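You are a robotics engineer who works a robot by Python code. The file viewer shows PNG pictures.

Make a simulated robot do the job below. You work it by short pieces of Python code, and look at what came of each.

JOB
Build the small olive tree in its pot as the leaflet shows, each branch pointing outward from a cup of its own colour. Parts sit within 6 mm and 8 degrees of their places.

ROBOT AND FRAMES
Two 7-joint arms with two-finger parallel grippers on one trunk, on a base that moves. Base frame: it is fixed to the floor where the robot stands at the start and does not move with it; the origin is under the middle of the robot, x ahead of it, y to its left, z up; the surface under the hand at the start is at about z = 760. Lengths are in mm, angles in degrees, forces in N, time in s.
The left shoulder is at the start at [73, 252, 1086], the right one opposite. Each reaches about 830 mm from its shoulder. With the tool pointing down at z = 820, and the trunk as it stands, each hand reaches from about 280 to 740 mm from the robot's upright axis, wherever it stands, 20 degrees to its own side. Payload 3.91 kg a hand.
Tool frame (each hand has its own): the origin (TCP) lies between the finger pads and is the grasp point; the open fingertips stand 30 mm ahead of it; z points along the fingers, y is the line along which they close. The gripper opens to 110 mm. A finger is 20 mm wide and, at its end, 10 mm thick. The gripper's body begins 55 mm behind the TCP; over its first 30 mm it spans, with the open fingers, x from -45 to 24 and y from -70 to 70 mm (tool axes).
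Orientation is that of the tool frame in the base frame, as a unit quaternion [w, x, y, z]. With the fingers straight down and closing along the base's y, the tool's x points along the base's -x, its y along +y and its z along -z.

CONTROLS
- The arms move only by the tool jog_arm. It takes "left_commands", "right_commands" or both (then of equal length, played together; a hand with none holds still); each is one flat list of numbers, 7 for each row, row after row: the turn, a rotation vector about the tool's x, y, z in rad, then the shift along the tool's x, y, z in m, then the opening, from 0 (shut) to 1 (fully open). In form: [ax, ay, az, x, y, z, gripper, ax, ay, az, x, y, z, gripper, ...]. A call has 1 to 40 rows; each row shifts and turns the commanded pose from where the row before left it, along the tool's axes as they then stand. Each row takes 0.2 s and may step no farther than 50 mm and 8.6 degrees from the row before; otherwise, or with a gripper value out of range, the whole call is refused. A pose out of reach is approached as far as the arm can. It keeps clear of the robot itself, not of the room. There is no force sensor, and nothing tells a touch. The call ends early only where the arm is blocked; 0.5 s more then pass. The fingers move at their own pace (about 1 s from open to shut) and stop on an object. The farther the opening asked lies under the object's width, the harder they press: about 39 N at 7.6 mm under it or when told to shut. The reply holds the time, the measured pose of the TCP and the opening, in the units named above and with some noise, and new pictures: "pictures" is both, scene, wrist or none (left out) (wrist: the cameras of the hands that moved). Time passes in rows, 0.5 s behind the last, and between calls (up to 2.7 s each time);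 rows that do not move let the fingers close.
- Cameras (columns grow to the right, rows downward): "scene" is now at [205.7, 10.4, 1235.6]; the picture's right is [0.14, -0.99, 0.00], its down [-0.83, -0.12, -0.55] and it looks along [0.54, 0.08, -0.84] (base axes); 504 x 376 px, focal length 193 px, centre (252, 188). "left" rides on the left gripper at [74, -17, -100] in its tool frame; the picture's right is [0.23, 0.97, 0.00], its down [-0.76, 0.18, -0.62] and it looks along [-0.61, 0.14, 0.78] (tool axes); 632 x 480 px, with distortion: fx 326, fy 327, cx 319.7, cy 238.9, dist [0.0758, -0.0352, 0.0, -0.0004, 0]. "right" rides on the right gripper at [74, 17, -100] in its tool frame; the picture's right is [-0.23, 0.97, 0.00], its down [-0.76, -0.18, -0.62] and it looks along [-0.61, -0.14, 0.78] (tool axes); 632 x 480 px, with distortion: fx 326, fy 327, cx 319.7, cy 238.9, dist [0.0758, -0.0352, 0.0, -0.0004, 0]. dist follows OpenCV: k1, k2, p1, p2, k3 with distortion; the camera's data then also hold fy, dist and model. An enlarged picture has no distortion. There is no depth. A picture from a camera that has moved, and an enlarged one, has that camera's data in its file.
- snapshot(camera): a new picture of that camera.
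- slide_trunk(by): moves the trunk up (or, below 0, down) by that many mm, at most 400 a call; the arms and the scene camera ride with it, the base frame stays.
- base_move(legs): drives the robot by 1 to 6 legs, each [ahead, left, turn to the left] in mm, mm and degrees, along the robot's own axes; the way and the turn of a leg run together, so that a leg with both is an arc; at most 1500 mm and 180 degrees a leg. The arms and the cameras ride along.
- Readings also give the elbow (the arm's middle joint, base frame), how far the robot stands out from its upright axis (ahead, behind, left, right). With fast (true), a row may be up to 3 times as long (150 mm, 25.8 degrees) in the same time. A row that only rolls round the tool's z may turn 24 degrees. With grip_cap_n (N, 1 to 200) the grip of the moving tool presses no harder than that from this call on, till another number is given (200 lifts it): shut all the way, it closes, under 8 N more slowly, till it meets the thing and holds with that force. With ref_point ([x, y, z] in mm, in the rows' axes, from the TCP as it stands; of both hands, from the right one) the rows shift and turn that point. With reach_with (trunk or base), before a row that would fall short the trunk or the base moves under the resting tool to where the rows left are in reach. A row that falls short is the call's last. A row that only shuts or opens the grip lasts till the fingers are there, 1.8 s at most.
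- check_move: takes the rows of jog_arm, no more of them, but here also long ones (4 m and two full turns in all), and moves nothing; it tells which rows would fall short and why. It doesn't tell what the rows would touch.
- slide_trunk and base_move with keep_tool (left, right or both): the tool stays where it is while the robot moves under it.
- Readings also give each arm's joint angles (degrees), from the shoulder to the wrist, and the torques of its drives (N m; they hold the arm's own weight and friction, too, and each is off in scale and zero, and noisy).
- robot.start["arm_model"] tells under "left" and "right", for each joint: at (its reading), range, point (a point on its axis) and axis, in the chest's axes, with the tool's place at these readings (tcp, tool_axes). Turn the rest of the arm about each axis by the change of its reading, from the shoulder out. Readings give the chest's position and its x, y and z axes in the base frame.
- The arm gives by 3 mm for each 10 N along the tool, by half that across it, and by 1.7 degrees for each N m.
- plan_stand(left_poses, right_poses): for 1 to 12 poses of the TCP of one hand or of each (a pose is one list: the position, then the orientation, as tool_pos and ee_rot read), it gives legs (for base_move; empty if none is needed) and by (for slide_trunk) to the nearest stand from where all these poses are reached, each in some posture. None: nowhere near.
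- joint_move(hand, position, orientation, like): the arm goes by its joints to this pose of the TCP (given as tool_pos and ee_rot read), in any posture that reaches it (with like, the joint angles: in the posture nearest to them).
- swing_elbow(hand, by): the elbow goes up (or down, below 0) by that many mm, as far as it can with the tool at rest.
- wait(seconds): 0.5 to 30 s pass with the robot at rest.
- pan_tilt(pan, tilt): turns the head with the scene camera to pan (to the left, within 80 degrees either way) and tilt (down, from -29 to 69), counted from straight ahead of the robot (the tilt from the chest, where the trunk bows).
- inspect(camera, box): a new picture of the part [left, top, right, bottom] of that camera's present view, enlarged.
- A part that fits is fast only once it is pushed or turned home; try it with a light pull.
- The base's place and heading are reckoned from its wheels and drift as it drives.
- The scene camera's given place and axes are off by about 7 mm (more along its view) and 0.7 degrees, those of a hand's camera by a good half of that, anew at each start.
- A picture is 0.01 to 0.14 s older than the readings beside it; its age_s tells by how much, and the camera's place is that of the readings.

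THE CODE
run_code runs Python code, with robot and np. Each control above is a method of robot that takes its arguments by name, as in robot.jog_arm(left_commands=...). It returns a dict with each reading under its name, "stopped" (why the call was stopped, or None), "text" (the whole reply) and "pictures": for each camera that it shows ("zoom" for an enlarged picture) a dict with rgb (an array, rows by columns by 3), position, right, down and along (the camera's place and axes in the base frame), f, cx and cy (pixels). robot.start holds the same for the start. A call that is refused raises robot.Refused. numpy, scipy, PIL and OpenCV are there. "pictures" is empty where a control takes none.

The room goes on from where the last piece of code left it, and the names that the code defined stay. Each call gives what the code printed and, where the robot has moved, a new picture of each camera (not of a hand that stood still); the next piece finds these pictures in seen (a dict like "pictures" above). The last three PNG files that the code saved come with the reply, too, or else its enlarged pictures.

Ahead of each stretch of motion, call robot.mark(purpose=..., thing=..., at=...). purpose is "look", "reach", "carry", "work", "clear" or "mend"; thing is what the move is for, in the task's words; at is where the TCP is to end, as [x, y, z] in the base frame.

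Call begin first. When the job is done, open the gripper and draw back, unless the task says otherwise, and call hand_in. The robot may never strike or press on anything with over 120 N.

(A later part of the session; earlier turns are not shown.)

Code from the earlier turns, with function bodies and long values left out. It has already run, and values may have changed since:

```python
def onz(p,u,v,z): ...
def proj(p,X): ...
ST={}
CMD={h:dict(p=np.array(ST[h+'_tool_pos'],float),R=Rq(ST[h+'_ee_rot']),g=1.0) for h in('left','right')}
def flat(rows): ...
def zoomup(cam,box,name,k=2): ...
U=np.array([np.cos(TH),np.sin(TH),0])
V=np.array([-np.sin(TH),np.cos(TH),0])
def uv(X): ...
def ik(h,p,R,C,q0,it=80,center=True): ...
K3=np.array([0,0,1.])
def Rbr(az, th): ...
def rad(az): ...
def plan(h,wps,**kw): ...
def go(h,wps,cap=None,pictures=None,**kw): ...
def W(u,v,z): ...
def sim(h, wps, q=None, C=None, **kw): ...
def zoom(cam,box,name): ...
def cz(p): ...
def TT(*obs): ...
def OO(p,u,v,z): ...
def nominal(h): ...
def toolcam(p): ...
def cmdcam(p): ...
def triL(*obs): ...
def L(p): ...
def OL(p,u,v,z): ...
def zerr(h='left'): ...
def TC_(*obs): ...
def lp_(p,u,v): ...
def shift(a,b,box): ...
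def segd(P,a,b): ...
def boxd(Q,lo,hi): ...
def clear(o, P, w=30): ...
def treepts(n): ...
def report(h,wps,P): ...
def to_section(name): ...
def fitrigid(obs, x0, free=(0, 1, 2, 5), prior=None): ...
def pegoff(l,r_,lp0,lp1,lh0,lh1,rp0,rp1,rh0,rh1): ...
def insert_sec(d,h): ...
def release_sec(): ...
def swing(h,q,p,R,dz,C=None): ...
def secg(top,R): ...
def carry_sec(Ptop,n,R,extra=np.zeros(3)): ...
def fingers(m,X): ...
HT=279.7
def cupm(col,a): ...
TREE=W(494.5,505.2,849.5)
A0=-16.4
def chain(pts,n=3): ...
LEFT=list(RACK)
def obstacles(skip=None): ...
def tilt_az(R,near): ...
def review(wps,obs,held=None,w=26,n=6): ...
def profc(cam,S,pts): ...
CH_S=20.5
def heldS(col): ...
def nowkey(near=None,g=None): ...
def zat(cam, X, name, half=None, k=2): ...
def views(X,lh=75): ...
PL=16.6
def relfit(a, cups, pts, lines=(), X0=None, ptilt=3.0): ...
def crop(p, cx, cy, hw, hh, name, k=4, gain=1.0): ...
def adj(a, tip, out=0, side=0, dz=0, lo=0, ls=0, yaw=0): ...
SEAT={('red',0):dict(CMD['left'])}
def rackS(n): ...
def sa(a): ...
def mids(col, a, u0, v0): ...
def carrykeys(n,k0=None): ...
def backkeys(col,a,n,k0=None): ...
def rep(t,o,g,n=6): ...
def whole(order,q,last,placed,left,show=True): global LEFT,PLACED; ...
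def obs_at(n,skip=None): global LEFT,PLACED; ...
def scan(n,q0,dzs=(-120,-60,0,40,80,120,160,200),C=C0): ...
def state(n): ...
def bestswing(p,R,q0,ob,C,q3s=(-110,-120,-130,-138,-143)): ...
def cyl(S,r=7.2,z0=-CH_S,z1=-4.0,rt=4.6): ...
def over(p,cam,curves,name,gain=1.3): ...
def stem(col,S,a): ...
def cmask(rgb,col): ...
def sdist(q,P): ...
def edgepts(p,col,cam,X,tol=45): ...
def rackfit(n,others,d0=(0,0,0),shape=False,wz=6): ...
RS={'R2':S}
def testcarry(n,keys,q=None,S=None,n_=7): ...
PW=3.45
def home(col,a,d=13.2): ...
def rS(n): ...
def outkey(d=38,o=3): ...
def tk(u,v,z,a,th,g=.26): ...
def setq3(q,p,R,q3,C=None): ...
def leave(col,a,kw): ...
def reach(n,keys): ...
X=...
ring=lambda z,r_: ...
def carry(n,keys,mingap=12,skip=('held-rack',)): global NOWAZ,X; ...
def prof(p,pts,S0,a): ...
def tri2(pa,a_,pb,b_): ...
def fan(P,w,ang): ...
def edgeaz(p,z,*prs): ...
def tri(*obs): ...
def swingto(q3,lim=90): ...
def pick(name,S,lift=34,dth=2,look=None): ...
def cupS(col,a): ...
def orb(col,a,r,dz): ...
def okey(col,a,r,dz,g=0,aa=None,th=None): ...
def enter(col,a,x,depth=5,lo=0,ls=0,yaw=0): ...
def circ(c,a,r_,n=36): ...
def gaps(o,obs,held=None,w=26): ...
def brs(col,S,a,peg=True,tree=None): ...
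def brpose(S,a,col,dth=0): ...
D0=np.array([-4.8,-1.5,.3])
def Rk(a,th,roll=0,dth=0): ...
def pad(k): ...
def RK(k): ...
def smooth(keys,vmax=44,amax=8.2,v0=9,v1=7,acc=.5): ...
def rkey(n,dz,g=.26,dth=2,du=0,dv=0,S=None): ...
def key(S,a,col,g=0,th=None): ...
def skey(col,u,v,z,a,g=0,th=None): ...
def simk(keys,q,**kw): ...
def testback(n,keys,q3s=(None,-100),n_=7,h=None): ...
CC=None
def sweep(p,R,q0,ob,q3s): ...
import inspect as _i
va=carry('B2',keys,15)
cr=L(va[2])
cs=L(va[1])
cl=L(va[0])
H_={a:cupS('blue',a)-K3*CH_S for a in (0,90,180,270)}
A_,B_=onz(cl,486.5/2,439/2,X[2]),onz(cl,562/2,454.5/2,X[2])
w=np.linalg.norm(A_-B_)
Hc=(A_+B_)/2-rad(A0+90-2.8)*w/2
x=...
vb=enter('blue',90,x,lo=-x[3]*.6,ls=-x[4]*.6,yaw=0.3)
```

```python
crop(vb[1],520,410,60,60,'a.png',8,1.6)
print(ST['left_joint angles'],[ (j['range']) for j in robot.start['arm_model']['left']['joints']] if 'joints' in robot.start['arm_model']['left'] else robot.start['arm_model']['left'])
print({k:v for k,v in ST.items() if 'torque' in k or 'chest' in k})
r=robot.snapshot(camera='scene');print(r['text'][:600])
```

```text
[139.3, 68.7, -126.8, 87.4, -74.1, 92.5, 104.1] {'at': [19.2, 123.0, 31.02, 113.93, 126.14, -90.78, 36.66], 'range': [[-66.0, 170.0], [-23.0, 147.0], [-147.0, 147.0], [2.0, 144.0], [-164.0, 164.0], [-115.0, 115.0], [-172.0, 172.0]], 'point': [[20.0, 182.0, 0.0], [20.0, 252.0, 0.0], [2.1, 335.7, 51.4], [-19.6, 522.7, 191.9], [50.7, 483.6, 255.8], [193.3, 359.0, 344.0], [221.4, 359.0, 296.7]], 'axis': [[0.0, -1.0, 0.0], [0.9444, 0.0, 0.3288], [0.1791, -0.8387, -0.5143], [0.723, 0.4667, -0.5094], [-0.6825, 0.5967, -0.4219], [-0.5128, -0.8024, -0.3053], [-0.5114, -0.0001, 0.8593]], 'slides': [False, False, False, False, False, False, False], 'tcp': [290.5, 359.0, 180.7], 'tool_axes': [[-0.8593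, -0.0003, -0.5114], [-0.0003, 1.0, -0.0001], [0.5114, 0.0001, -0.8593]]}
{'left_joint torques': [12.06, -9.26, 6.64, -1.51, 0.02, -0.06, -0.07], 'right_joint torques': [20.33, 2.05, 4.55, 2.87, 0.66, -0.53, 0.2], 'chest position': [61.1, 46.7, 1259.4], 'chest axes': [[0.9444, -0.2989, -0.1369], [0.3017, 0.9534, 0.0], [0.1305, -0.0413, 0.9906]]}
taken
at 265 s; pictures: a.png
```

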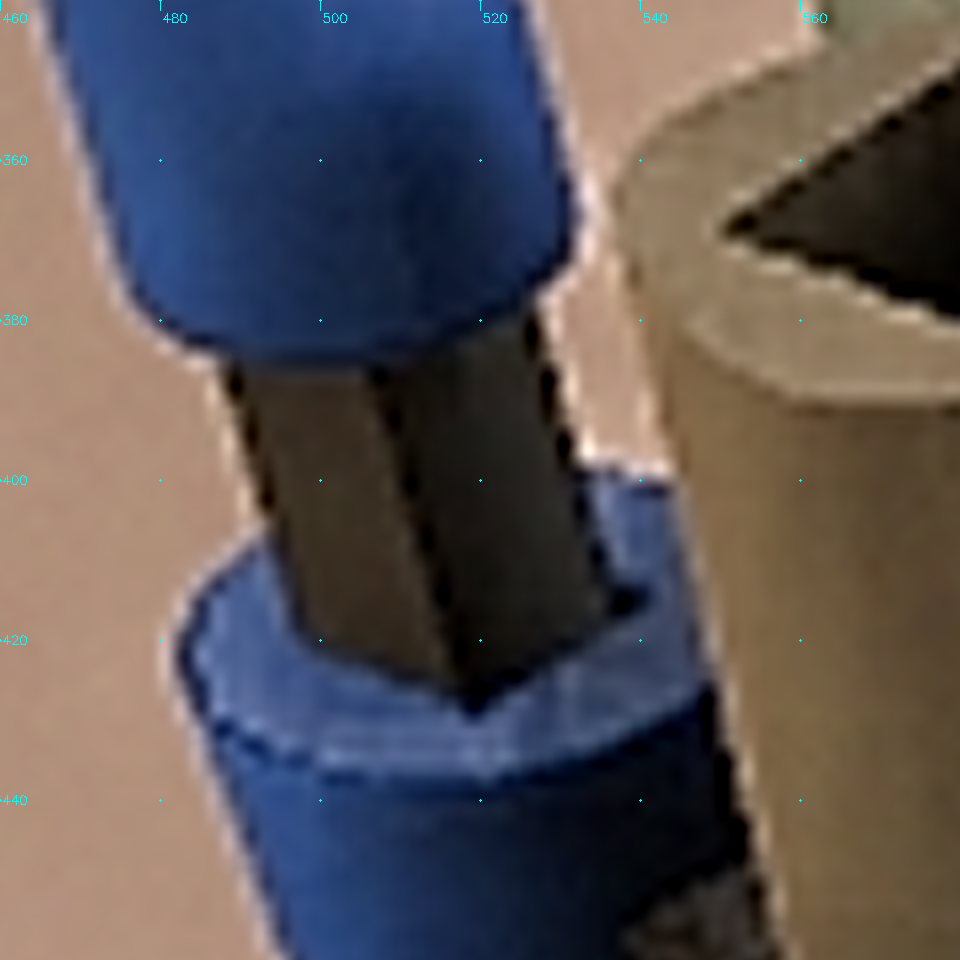

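```python
c=CMD['left'];z0=zerr();p0=c['p']+U*1.0-V*0.2
go('left',[dict(p=p0-K3*5,step=5.3),dict(p=p0-K3*10,step=5),dict(p=p0-K3*13.6,step=3.6)]);print('zerr',z0,zerr());SEAT[('blue',90)]=dict(CMD['left'])
vc=zoomup('left',[250,90,410,250],'a.png'),zat('scene',X+K3*12,'b.png'),zat('right',X+K3*12,'c.png')
```

```text
left pos [ 636.   387.2 1158. ] err [-2.17 -0.53  0.58] rot err [0.22 0.05 0.13] grip 4.4 J [135.8, 69.7, -124.1, 87.9, -75.6, 91.7, 104.3]
zerr 1.9775947384171104 0.5775947384170195
at 266 s; pictures: scene, left, a.png, b.png, c.png
```

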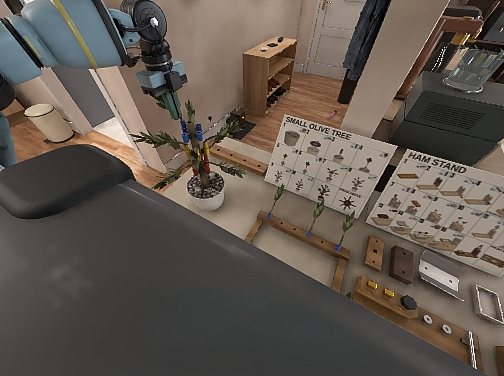

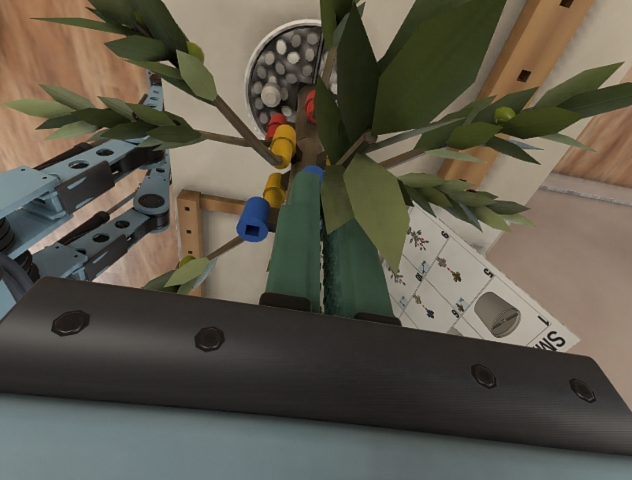

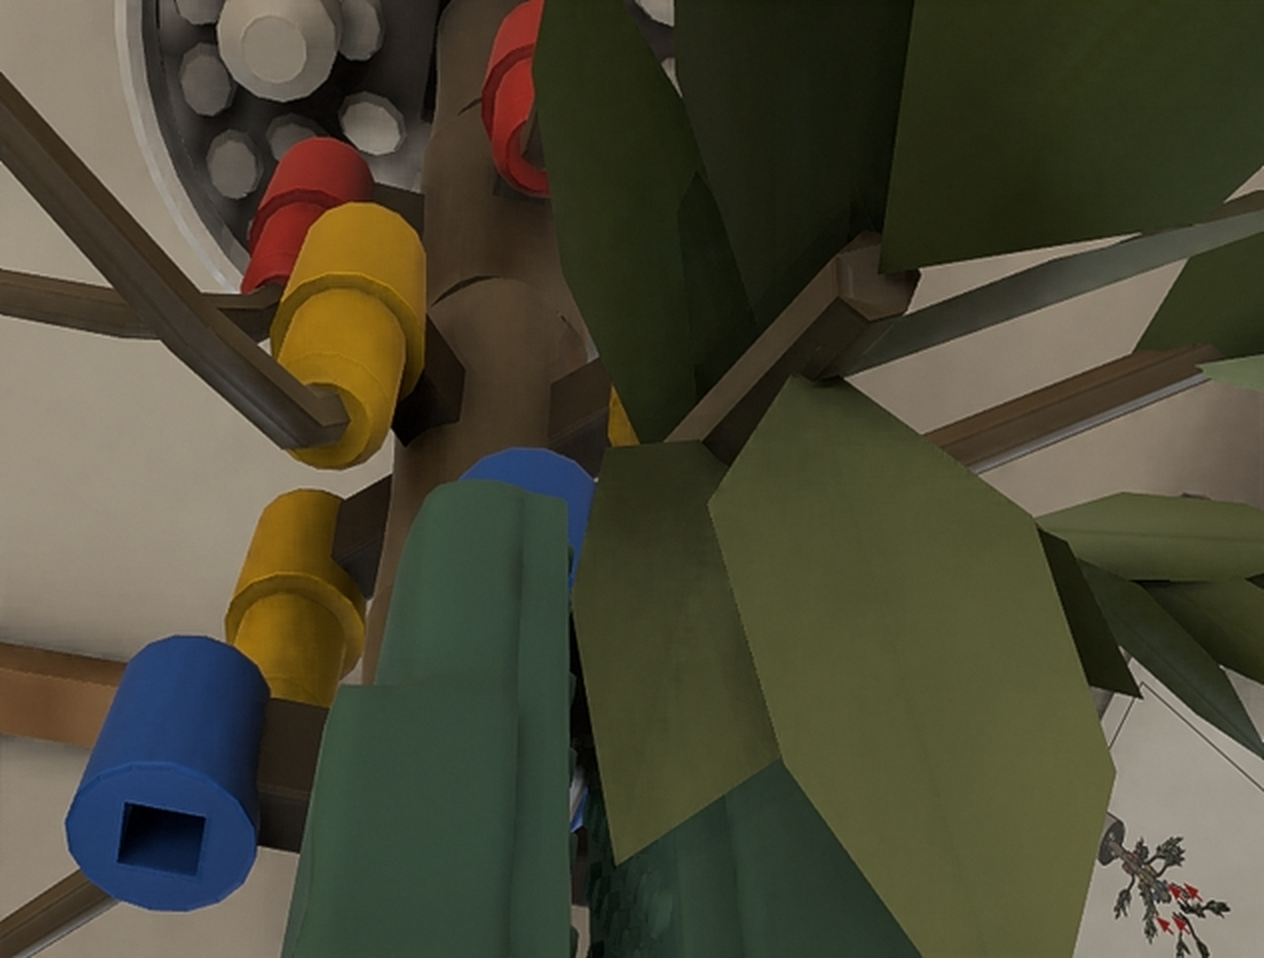

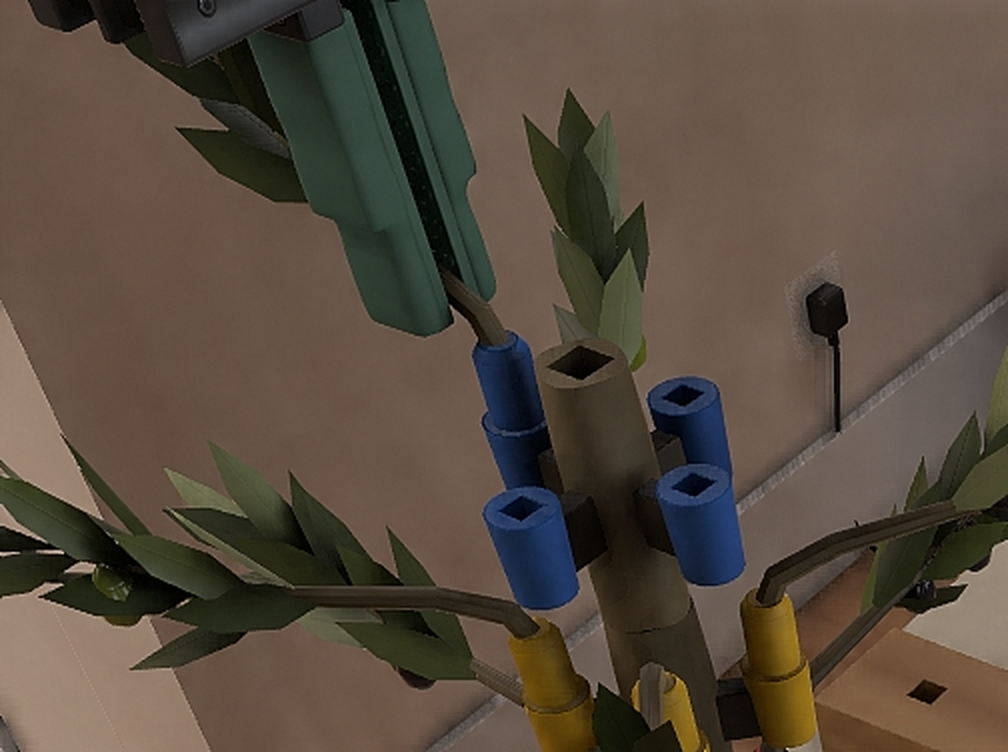

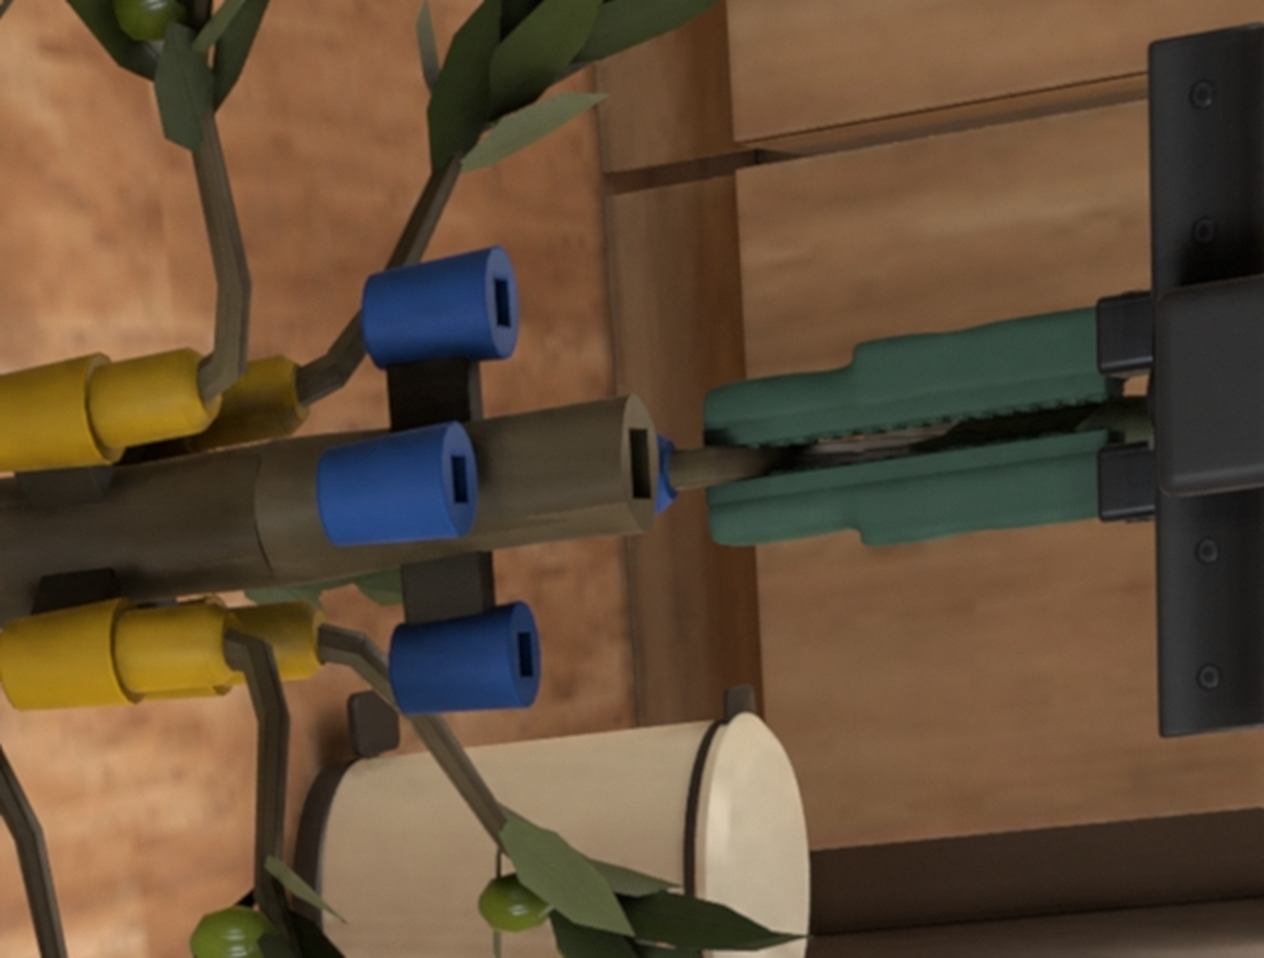

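```python
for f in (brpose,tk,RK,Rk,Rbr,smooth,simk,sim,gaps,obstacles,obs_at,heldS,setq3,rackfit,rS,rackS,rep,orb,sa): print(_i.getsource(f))
print({k:uv(rS(k)) for k in LEFT}, RS.keys())
```

```text
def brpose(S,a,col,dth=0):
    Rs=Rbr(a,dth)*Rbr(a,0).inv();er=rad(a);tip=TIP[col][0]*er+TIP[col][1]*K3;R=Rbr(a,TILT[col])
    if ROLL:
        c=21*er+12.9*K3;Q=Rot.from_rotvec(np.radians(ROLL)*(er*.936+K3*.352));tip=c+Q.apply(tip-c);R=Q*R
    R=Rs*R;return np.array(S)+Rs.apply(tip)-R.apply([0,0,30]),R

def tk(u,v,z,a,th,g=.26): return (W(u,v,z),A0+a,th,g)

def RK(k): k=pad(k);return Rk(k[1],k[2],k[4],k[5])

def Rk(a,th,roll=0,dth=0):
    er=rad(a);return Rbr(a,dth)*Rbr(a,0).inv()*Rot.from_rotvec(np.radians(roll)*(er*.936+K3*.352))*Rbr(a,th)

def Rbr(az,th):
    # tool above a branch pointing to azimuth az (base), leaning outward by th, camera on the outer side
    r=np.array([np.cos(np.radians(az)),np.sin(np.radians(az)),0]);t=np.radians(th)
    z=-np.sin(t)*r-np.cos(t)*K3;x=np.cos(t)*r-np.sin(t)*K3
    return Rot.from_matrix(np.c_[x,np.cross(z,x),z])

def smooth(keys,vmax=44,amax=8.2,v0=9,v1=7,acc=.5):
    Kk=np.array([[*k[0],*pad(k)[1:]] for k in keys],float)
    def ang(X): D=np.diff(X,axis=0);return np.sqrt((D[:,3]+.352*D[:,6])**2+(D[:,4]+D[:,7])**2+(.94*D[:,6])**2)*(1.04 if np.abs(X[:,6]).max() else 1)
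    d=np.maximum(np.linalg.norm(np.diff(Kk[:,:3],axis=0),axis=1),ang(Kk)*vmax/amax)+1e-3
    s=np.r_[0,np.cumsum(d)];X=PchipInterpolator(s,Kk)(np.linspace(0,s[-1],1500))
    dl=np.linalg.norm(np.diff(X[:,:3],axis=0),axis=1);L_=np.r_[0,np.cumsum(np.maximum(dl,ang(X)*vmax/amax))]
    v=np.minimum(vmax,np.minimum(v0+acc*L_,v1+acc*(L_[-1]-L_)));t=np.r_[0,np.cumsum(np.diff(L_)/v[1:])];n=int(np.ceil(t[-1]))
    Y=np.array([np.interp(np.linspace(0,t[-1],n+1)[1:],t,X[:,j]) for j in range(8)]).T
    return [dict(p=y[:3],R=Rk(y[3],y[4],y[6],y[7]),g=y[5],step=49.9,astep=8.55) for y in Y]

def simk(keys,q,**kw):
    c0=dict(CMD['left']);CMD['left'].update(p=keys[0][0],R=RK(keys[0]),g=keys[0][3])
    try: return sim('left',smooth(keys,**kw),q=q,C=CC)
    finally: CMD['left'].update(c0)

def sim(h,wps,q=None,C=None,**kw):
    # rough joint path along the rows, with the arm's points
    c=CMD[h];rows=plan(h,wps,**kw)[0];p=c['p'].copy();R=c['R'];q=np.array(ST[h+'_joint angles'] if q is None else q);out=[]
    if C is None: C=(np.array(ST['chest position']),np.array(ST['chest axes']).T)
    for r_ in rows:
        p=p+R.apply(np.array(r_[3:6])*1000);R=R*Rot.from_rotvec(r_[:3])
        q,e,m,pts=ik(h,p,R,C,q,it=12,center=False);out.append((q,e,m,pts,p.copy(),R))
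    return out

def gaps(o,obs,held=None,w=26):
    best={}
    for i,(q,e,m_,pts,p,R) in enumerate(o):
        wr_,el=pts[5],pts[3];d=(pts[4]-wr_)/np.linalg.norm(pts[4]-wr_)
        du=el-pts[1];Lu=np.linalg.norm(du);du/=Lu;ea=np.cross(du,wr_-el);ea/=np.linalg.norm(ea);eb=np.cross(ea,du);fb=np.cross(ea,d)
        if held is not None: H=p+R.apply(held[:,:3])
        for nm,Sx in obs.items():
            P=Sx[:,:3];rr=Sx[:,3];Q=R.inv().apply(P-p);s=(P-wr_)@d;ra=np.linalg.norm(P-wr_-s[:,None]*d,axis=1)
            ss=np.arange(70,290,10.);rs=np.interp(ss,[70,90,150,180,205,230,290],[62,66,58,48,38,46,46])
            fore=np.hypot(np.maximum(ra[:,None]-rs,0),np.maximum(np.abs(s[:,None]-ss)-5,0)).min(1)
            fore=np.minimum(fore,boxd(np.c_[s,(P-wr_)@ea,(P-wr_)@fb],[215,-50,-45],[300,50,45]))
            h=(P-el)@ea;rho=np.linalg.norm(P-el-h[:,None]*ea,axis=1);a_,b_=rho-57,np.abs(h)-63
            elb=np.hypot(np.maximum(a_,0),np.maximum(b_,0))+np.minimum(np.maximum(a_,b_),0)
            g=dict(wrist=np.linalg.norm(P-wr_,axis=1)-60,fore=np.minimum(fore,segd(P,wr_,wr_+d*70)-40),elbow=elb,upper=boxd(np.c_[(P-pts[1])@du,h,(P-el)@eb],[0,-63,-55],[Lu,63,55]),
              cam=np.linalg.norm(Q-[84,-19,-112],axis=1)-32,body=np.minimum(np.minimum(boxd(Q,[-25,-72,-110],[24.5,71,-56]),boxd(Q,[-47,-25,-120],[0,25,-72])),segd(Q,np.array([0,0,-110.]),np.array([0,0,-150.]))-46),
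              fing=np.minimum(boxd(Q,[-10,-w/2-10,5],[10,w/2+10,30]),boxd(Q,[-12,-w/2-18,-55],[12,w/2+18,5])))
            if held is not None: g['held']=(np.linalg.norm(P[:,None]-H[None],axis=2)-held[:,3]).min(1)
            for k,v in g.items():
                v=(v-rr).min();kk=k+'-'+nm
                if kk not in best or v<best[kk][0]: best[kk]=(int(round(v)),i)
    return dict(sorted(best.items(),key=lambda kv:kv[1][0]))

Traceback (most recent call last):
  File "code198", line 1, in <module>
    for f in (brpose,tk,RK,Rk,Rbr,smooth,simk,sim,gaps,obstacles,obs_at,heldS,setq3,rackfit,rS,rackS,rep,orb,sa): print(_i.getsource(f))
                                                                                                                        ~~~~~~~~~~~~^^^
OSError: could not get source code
at 266 s; pictures: none, as the robot has not moved
```

```python
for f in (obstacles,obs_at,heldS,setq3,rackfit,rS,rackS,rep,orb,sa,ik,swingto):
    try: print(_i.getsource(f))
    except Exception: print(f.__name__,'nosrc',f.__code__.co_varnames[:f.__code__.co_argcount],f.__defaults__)
print({k:uv(rS(k)) for k in LEFT}, RS.keys(), CC, {k:v.shape for k,v in obstacles().items()})
```

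```text
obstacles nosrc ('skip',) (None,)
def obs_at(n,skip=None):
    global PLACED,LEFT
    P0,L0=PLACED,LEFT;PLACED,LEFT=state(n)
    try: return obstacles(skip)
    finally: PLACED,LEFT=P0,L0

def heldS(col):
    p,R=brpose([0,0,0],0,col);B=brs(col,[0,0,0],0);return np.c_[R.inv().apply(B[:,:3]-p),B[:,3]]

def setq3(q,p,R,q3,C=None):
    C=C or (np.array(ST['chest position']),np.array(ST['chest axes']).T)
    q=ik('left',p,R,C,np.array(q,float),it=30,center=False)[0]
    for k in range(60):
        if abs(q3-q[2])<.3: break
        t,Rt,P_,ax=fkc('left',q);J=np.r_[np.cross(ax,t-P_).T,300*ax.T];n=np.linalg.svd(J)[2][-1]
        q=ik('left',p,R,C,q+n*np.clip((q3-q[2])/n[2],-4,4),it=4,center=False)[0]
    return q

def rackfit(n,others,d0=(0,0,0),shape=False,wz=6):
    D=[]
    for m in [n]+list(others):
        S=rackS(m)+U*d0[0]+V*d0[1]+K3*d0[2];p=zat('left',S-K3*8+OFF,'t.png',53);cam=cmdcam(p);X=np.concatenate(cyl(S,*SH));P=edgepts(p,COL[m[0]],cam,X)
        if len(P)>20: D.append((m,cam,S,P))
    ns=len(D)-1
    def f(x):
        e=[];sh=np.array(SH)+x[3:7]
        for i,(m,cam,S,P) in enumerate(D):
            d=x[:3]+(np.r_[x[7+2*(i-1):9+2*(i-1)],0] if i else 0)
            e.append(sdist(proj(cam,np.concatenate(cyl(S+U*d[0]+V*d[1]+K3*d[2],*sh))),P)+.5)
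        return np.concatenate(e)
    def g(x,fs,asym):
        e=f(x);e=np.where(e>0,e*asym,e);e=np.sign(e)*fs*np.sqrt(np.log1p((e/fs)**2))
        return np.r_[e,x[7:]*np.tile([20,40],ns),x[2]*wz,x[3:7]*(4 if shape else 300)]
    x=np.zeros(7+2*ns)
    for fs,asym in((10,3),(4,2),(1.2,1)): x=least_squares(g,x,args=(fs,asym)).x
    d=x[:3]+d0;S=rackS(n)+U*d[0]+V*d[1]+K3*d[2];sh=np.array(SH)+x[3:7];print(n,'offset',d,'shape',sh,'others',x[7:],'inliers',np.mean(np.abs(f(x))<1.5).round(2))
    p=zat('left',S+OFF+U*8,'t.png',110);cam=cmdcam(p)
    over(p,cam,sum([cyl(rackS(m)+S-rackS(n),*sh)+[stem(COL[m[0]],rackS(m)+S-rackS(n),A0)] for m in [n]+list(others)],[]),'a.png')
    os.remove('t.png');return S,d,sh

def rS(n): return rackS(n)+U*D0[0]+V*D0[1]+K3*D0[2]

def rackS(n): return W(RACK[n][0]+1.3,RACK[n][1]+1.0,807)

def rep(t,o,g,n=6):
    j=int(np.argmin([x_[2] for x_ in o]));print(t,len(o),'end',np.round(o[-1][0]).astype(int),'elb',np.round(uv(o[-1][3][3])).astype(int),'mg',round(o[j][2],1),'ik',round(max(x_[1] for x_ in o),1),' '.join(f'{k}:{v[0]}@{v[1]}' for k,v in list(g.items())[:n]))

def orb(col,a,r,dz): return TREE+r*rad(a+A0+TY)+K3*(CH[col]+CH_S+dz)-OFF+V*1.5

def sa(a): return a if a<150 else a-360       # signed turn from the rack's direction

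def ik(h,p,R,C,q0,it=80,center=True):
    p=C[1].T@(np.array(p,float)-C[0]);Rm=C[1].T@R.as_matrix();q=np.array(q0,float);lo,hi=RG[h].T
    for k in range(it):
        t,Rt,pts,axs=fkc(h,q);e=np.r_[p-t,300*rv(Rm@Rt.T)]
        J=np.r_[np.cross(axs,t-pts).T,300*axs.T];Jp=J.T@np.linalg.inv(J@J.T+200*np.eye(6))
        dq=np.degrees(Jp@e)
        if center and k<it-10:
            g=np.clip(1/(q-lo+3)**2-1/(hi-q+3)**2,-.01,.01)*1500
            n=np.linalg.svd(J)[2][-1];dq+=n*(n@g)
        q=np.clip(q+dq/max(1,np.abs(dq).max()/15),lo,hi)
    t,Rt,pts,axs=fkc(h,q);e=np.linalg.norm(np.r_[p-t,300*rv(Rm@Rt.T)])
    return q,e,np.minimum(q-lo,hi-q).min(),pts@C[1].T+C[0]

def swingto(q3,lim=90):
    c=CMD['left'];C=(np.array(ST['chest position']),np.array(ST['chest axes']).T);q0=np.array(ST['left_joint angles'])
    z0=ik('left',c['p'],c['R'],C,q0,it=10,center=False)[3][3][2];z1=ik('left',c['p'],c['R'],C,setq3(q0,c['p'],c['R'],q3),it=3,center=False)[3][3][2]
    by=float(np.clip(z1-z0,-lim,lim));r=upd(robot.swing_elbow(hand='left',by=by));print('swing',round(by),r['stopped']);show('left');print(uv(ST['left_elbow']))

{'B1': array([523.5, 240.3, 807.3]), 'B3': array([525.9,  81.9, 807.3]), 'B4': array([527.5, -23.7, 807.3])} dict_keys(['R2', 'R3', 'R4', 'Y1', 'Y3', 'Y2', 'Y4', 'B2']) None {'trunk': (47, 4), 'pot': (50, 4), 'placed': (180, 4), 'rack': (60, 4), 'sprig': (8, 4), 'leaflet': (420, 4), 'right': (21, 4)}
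at 266 s; pictures: none, as the robot has not moved
```

```python
kw=outkey(38,0)
for ROLL in (0,25):
    print('ROLL',ROLL)
    kb=[kw,(W(522,460,1210),A0+62,3,.26,0,0),(W(542,330,1160),A0+20,3,.26,ROLL*.5,1),rkey('B1',170,S=rS('B1'),dv=-4),rkey('B1',50,S=rS('B1'))]
    testback('B1',kb,(None,-115,-135))
ROLL=0
```

```text
ROLL 0
back 19 end [  97   26 -121   79  -80   62   51] elb [ 379  433 1235] mg 19.3 ik 0.0 fore-placed:17@18 elbow-placed:17@18 fing-rack:23@18 fing-placed:24@0 upper-placed:25@18 body-placed:27@14 fing-trunk:39@1
  grip 1 end [  91   23 -121   73  -81   59   49] elb [ 380  419 1203] mg 25.5 ik 0.0 fore-placed:-13@2 elbow-placed:-11@3 upper-placed:2@3 wrist-placed:34@3 body-placed:41@0 fore-trunk:43@3 elbow-trunk:67@3
back 19 end [  94   27 -115   79  -84   66   51] elb [ 375  440 1221] mg 16.4 ik 0.0 elbow-placed:7@18 fore-placed:10@18 upper-placed:21@18 fing-rack:23@18 fing-placed:24@0 body-placed:27@14 fing-trunk:39@1
  grip 1 end [  88   25 -116   73  -85   62   49] elb [ 375  425 1191] mg 30.8 ik 0.0 fore-placed:-13@2 elbow-placed:-13@3 upper-placed:-1@3 wrist-placed:34@3 fore-trunk:41@2 body-placed:41@0 elbow-trunk:63@2
back 19 end [ 100   24 -126   79  -75   59   50] elb [ 382  424 1250] mg 12.9 ik 0.0 fore-placed:23@18 fing-rack:23@18 fing-placed:24@0 body-placed:27@14 elbow-placed:30@18 upper-placed:34@18 fing-trunk:39@1
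  grip 1 end [  94   21 -127   73  -76   55   48] elb [ 384  410 1216] mg 19.9 ik 0.0 fore-placed:-13@3 elbow-placed:-2@3 upper-placed:11@3 wrist-placed:34@3 body-placed:41@0 fore-trunk:51@3 elbow-trunk:75@3
ROLL 25
back 19 end [  97   11 -127   69  -83   78   67] elb [ 398  350 1233] mg 19.2 ik 0.0 fing-rack:21@18 fing-placed:24@0 fing-trunk:39@1 body-placed:47@15 fore-placed:51@18 elbow-placed:53@18 upper-placed:53@18
  grip 1 end [  91    8 -128   62  -85   75   66] elb [ 395  335 1197] mg 18.5 ik 0.0 fore-placed:24@3 elbow-placed:33@3 upper-placed:33@3 body-rack:47@3 body-placed:66@0 wrist-rack:84@3 fing-rack:95@3
back 19 end [  94   13 -122   69  -88   81   68] elb [ 396  359 1221] mg 16.4 ik 0.0 fing-rack:21@18 fing-placed:24@0 elbow-placed:38@18 fing-trunk:39@1 upper-placed:41@18 fore-placed:45@18 body-placed:47@15
  grip 1 end [  88   10 -123   62  -89   78   66] elb [ 392  342 1186] mg 23.6 ik 0.0 elbow-placed:16@3 fore-placed:17@3 upper-placed:20@3 body-rack:47@3 body-placed:66@0 wrist-rack:84@3 fore-trunk:90@3
back 19 end [ 100    9 -133   69  -78   74   67] elb [ 400  340 1246] mg 12.9 ik 0.0 fing-rack:21@18 fing-placed:24@0 fing-trunk:39@1 body-placed:47@15 body-rack:55@18 fore-placed:58@18 elbow-placed:66@18
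  grip 1 end [  93    6 -134   62  -79   71   65] elb [ 397  325 1207] mg 13.0 ik 0.0 fore-placed:31@3 elbow-placed:47@3 upper-placed:47@3 body-rack:47@3 body-placed:66@0 wrist-rack:84@3 fing-rack:95@3
at 266 s; pictures: none, as the robot has not moved
```

```python
ROLL=25
kw=outkey(38,0)
kb=[kw,(W(522,460,1210),A0+62,3,.26,0,0),(W(542,330,1150),A0+20,3,.26,ROLL*.55,1),rkey('B1',150,S=rS('B1'),dv=-3),rkey('B1',75,S=rS('B1'))]
testback('B1',kb,(None,-105,-95))
print(uv(kb[-1][0]),uv(kb[-2][0]))
```

```text
back 18 end [ 100   12 -126   72  -82   80   68] elb [ 398  357 1251] mg 19.2 ik 0.0 fing-placed:24@0 fing-rack:25@17 fing-trunk:40@1 body-placed:44@14 elbow-placed:64@17 upper-placed:64@17 fore-placed:66@17
  grip 1 end [  91    8 -128   62  -85   75   66] elb [ 395  335 1196] mg 18.6 ik 0.0 fore-placed:24@4 elbow-placed:32@4 upper-placed:33@4 body-rack:47@4 body-placed:57@0 wrist-rack:84@4 fing-rack:95@4
back 18 end [  94   16 -115   72  -92   87   68] elb [ 394  374 1222] mg 13.3 ik 0.0 fing-placed:24@0 fing-rack:25@17 elbow-placed:30@17 upper-placed:37@17 fing-trunk:40@1 fore-placed:43@17 body-placed:44@14
  grip 1 end [  86   11 -117   62  -95   81   66] elb [ 389  350 1174] mg 29.6 ik 0.0 elbow-placed:-4@4 upper-placed:6@4 fore-placed:9@4 body-rack:47@4 body-placed:57@0 fore-trunk:80@2 wrist-rack:84@4
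back 18 end [  91   17 -109   72  -97   91   68] elb [ 390  380 1205] mg 9.2 ik 0.0 elbow-placed:10@17 upper-placed:21@17 fore-placed:24@17 fing-placed:24@0 fing-rack:25@17 fing-trunk:40@1 body-placed:44@14
  grip 1 end [  83   13 -111   62 -100   84   65] elb [ 384  356 1161] mg 30.8 ik 0.0 elbow-placed:-14@4 upper-placed:1@3 fore-placed:2@4 body-rack:47@4 body-placed:57@0 fore-trunk:73@1 elbow-trunk:84@0
[547.96 232.06 914.67] [547.96 229.06 989.67]
at 266 s; pictures: none, as the robot has not moved
```

```python
kb[-1]=rkey('B1',80,S=rS('B1'));kb[-2]=rkey('B1',160,S=rS('B1'),dv=-3)
print(robot.check_move(left_commands=flat(plan('left',smooth([nowkey()]+kb,v0=14))[0]))['text'])
leave('blue',90,kw)
zat('scene',TREE+K3*270,'b.png',60)
```

```text
every row is in reach
left pos [ 635.7  387.8 1196.5] err [-2.78 -1.54  1.11] rot err [-0.12  0.29  0.12] grip 26.7 J [138.1, 68.1, -121.8, 84.9, -74.0, 96.9, 103.5]
at 268 s; pictures: scene, left, b.png
```

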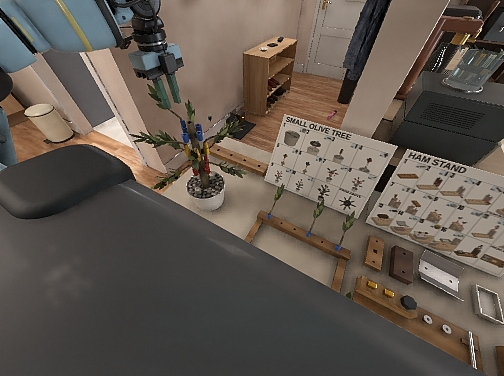

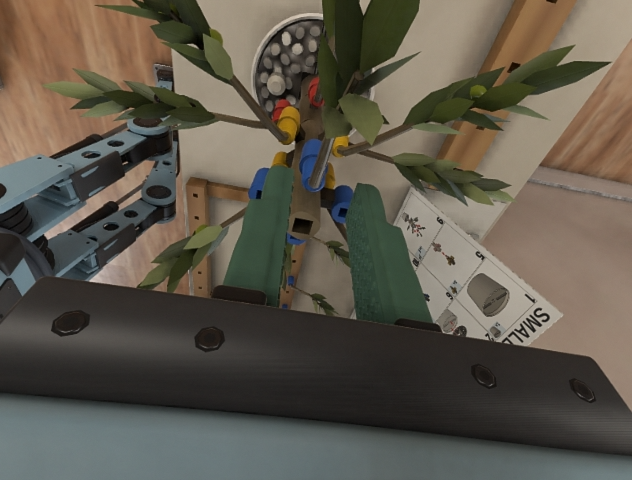

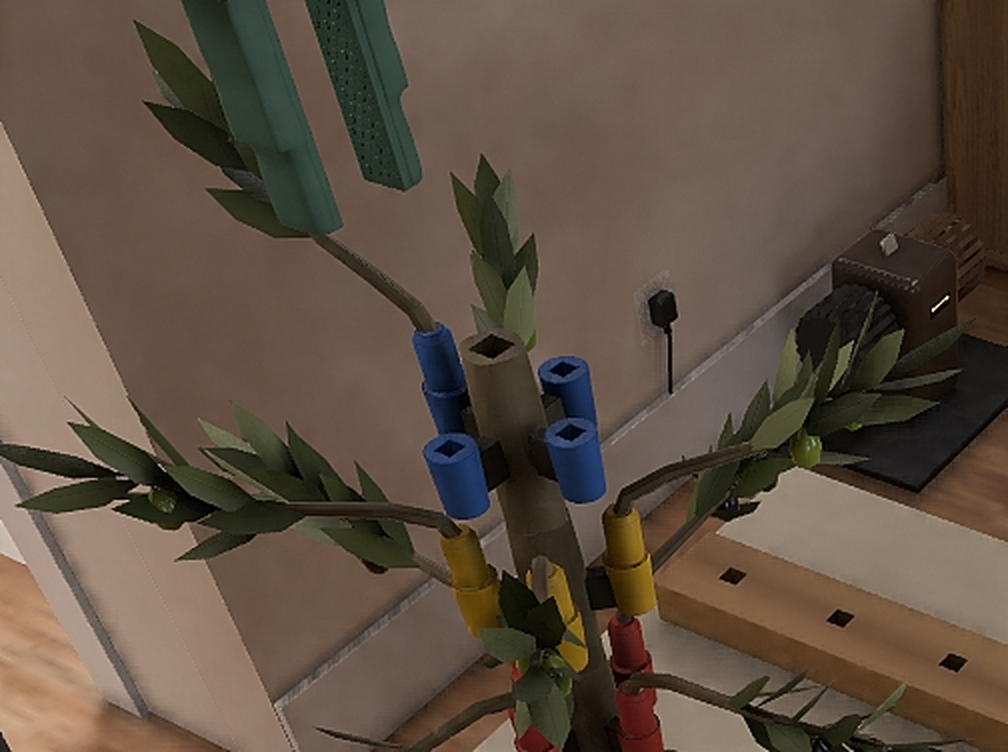

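```python
kb[-1]=rkey('B1',90,S=rS('B1'));kb[-2]=rkey('B1',170,S=rS('B1'),dv=-3)
reach('B1',kb);NOWAZ=A0
zat('scene',W(440,350,1050),'b.png',130)
```

```text
left pos [589.   59.9 930.6] err [-2.87 -1.81  0.93] rot err [0.16 0.4  0.08] grip 28.8 J [100.1, 13.7, -122.9, 73.6, -83.8, 83.0, 68.3]
elbow [ 397.43  364.73 1252.5 ] chest [61.4, 46.6, 1259.2]
at 272 s; pictures: scene, left, b.png
```

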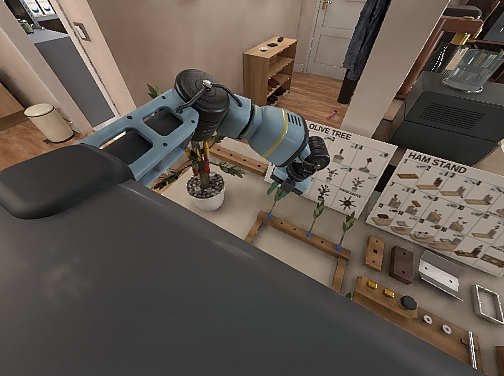

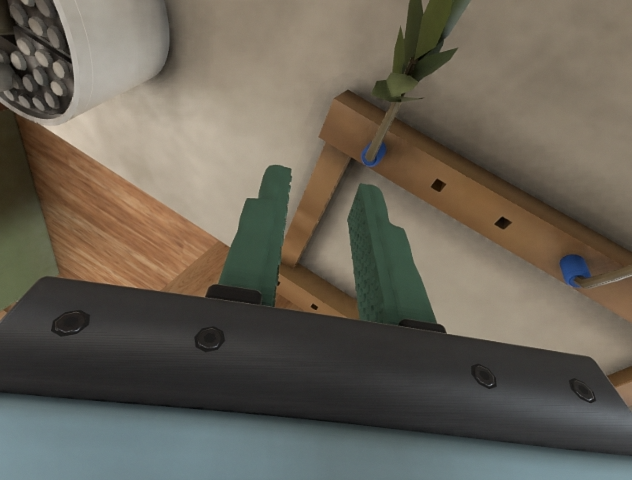

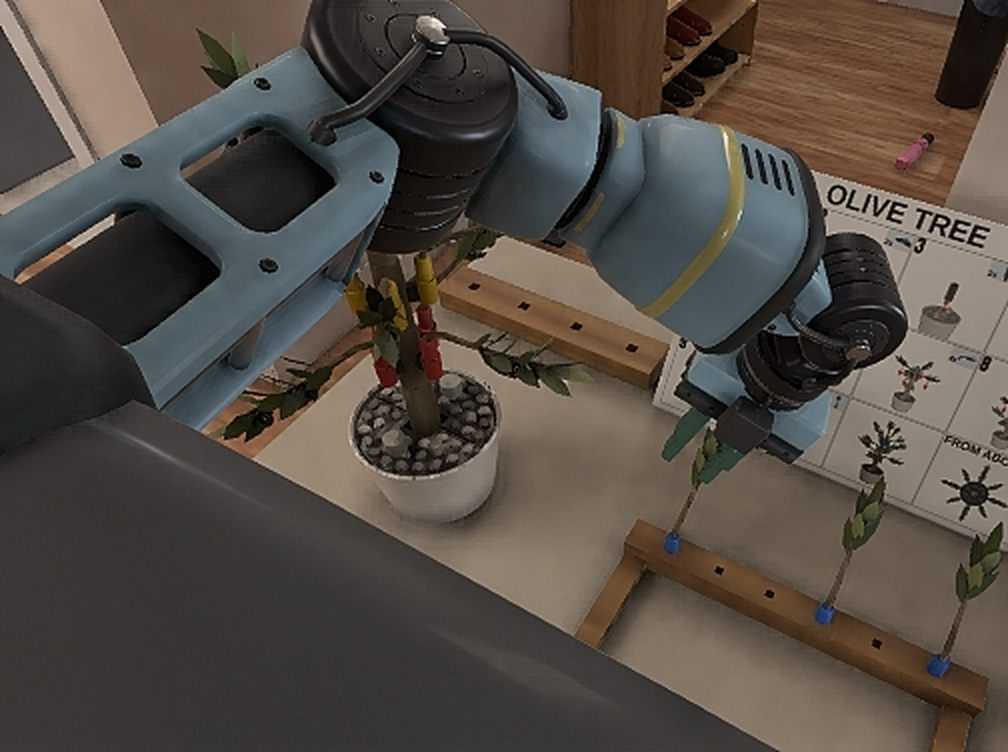

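```python
S,d,sh=rackfit('B1',['B3'],D0,False,2);print(uv(S))
for q3 in (None,-128,-134,-140):
    q=setq3(ST['left_joint angles'],CMD['left']['p'],CMD['left']['R'],q3 or ST['left_joint angles'][2])
    o2=simk([rkey('B1',90,S=rS('B1')),rkey('B1',0,S=S)],q);print(np.round(q));rep('  grip',o2,gaps(o2,obstacles('B1'),None,28),7)
```

```text
B1 offset [-3.66 -1.85 -0.72] shape [  6.99 -20.5   -3.8    4.9 ] others [ 0.05 -0.03] inliers 0.49
[524.64 239.95 806.28]
[ 100.   14. -123.   74.  -84.   83.   68.]
  grip 6 end [  89    9 -125   61  -87   76   65] elb [ 394  338 1189] mg 21.5 ik 0.0 fore-placed:20@5 elbow-placed:23@5 upper-placed:25@5 body-rack:46@5 body-placed:50@0 wrist-rack:83@5 fing-placed:93@0
[ 103.   12. -128.   74.  -80.   79.   68.]
  grip 6 end [  91    7 -130   61  -83   74   65] elb [ 396  331 1199] mg 16.7 ik 0.0 fore-placed:26@5 elbow-placed:37@5 upper-placed:37@5 body-rack:46@5 body-placed:50@0 wrist-rack:83@5 fing-placed:93@0
[ 106.    9. -134.   74.  -74.   75.   67.]
  grip 6 end [  94    5 -136   61  -77   70   65] elb [ 398  320 1210] mg 10.7 ik 0.0 fore-placed:34@5 body-rack:46@5 body-placed:50@0 elbow-placed:52@5 upper-placed:52@5 wrist-rack:83@5 fing-placed:93@0
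[ 108.    7. -140.   74.  -69.   71.   65.]
  grip 6 end [  96    3 -142   61  -71   67   64] elb [ 400  308 1220] mg 4.8 ik 0.0 fore-placed:42@5 body-rack:46@5 body-placed:50@0 elbow-placed:64@5 upper-placed:64@5 wrist-rack:83@5 fing-placed:93@0
at 272 s; pictures: a.png
```

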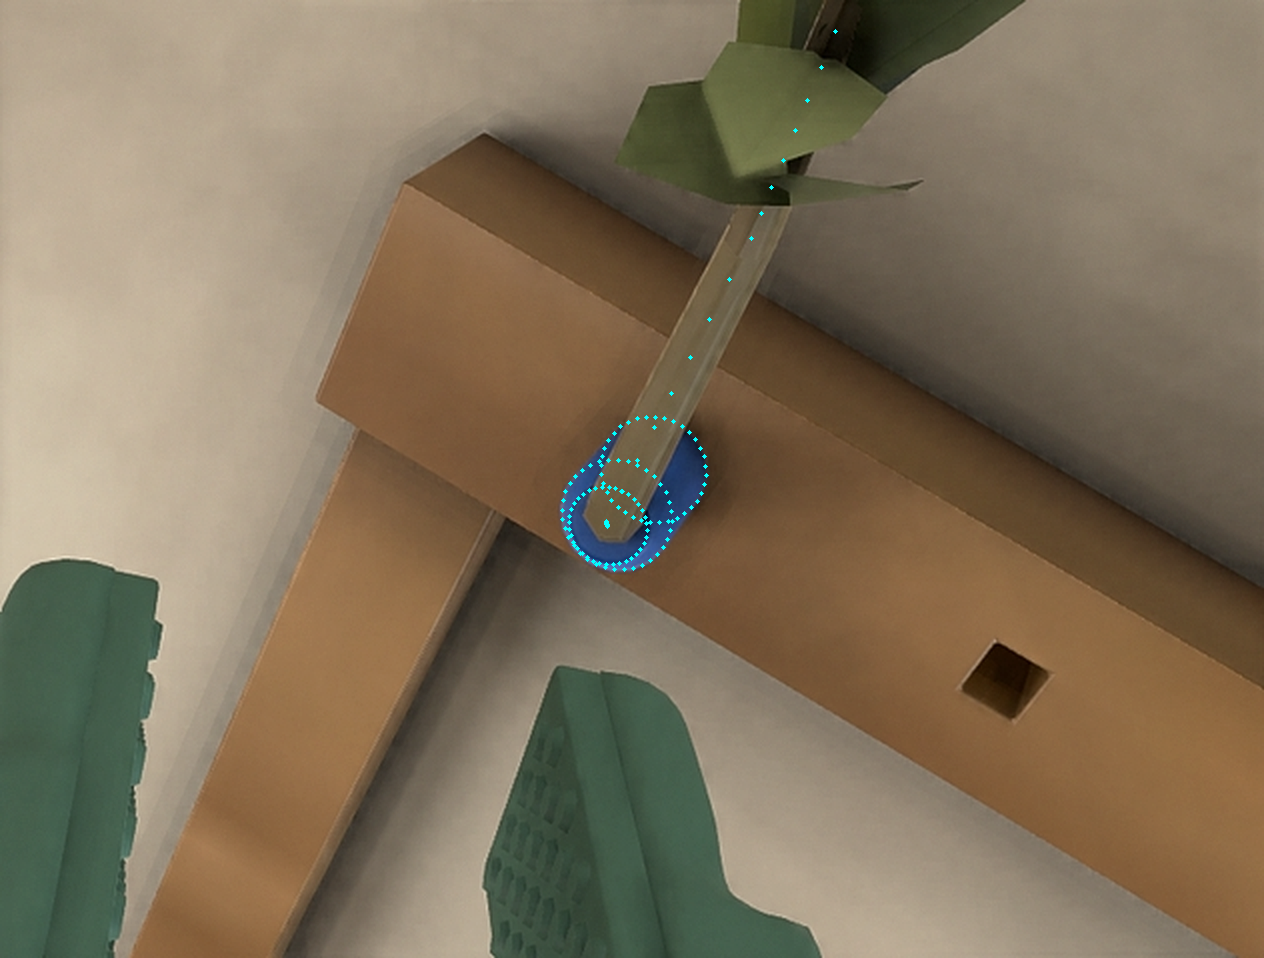

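```python
RS['B1']=S
swingto(-133,40)
gp,gR=brpose(S,A0,'blue',2);zt=gR.apply([0,0,1])
print(uv(gp),uv(CMD['left']['p']))
go('left',[dict(p=gp-zt*26+K3*30,R=gR,step=20),dict(p=gp-zt*26,step=15),dict(p=gp,step=8.7,g=.2),dict(g=0)])
print('elbow',uv(ST['left_elbow']))
za=zoomup('left',[250,90,410,250],'a.png');zat('scene',W(440,350,1050),'b.png',130);zat('scene',S,'c.png')
```

```text
swing 25 None
left pos [591.3  60.8 931.8] err [-0.57 -0.91  2.13] rot err [0.16 0.4  0.08] grip 28.8 J [104.8, 9.9, -132.7, 73.4, -75.2, 76.4, 67.0]
[ 399.07  345.68 1276.6 ]
[549.11 231.72 838.65] [547.96 232.06 929.67]
left pos [590.9  60.1 839. ] err [-1.96 -0.95  0.35] rot err [0.15 0.24 0.28] grip 4.4 J [89.2, 9.2, -125.0, 61.7, -87.7, 76.7, 65.9]
elbow [ 394.8  338.1 1189.2]
at 275 s; pictures: scene, left, a.png, b.png, c.png
```

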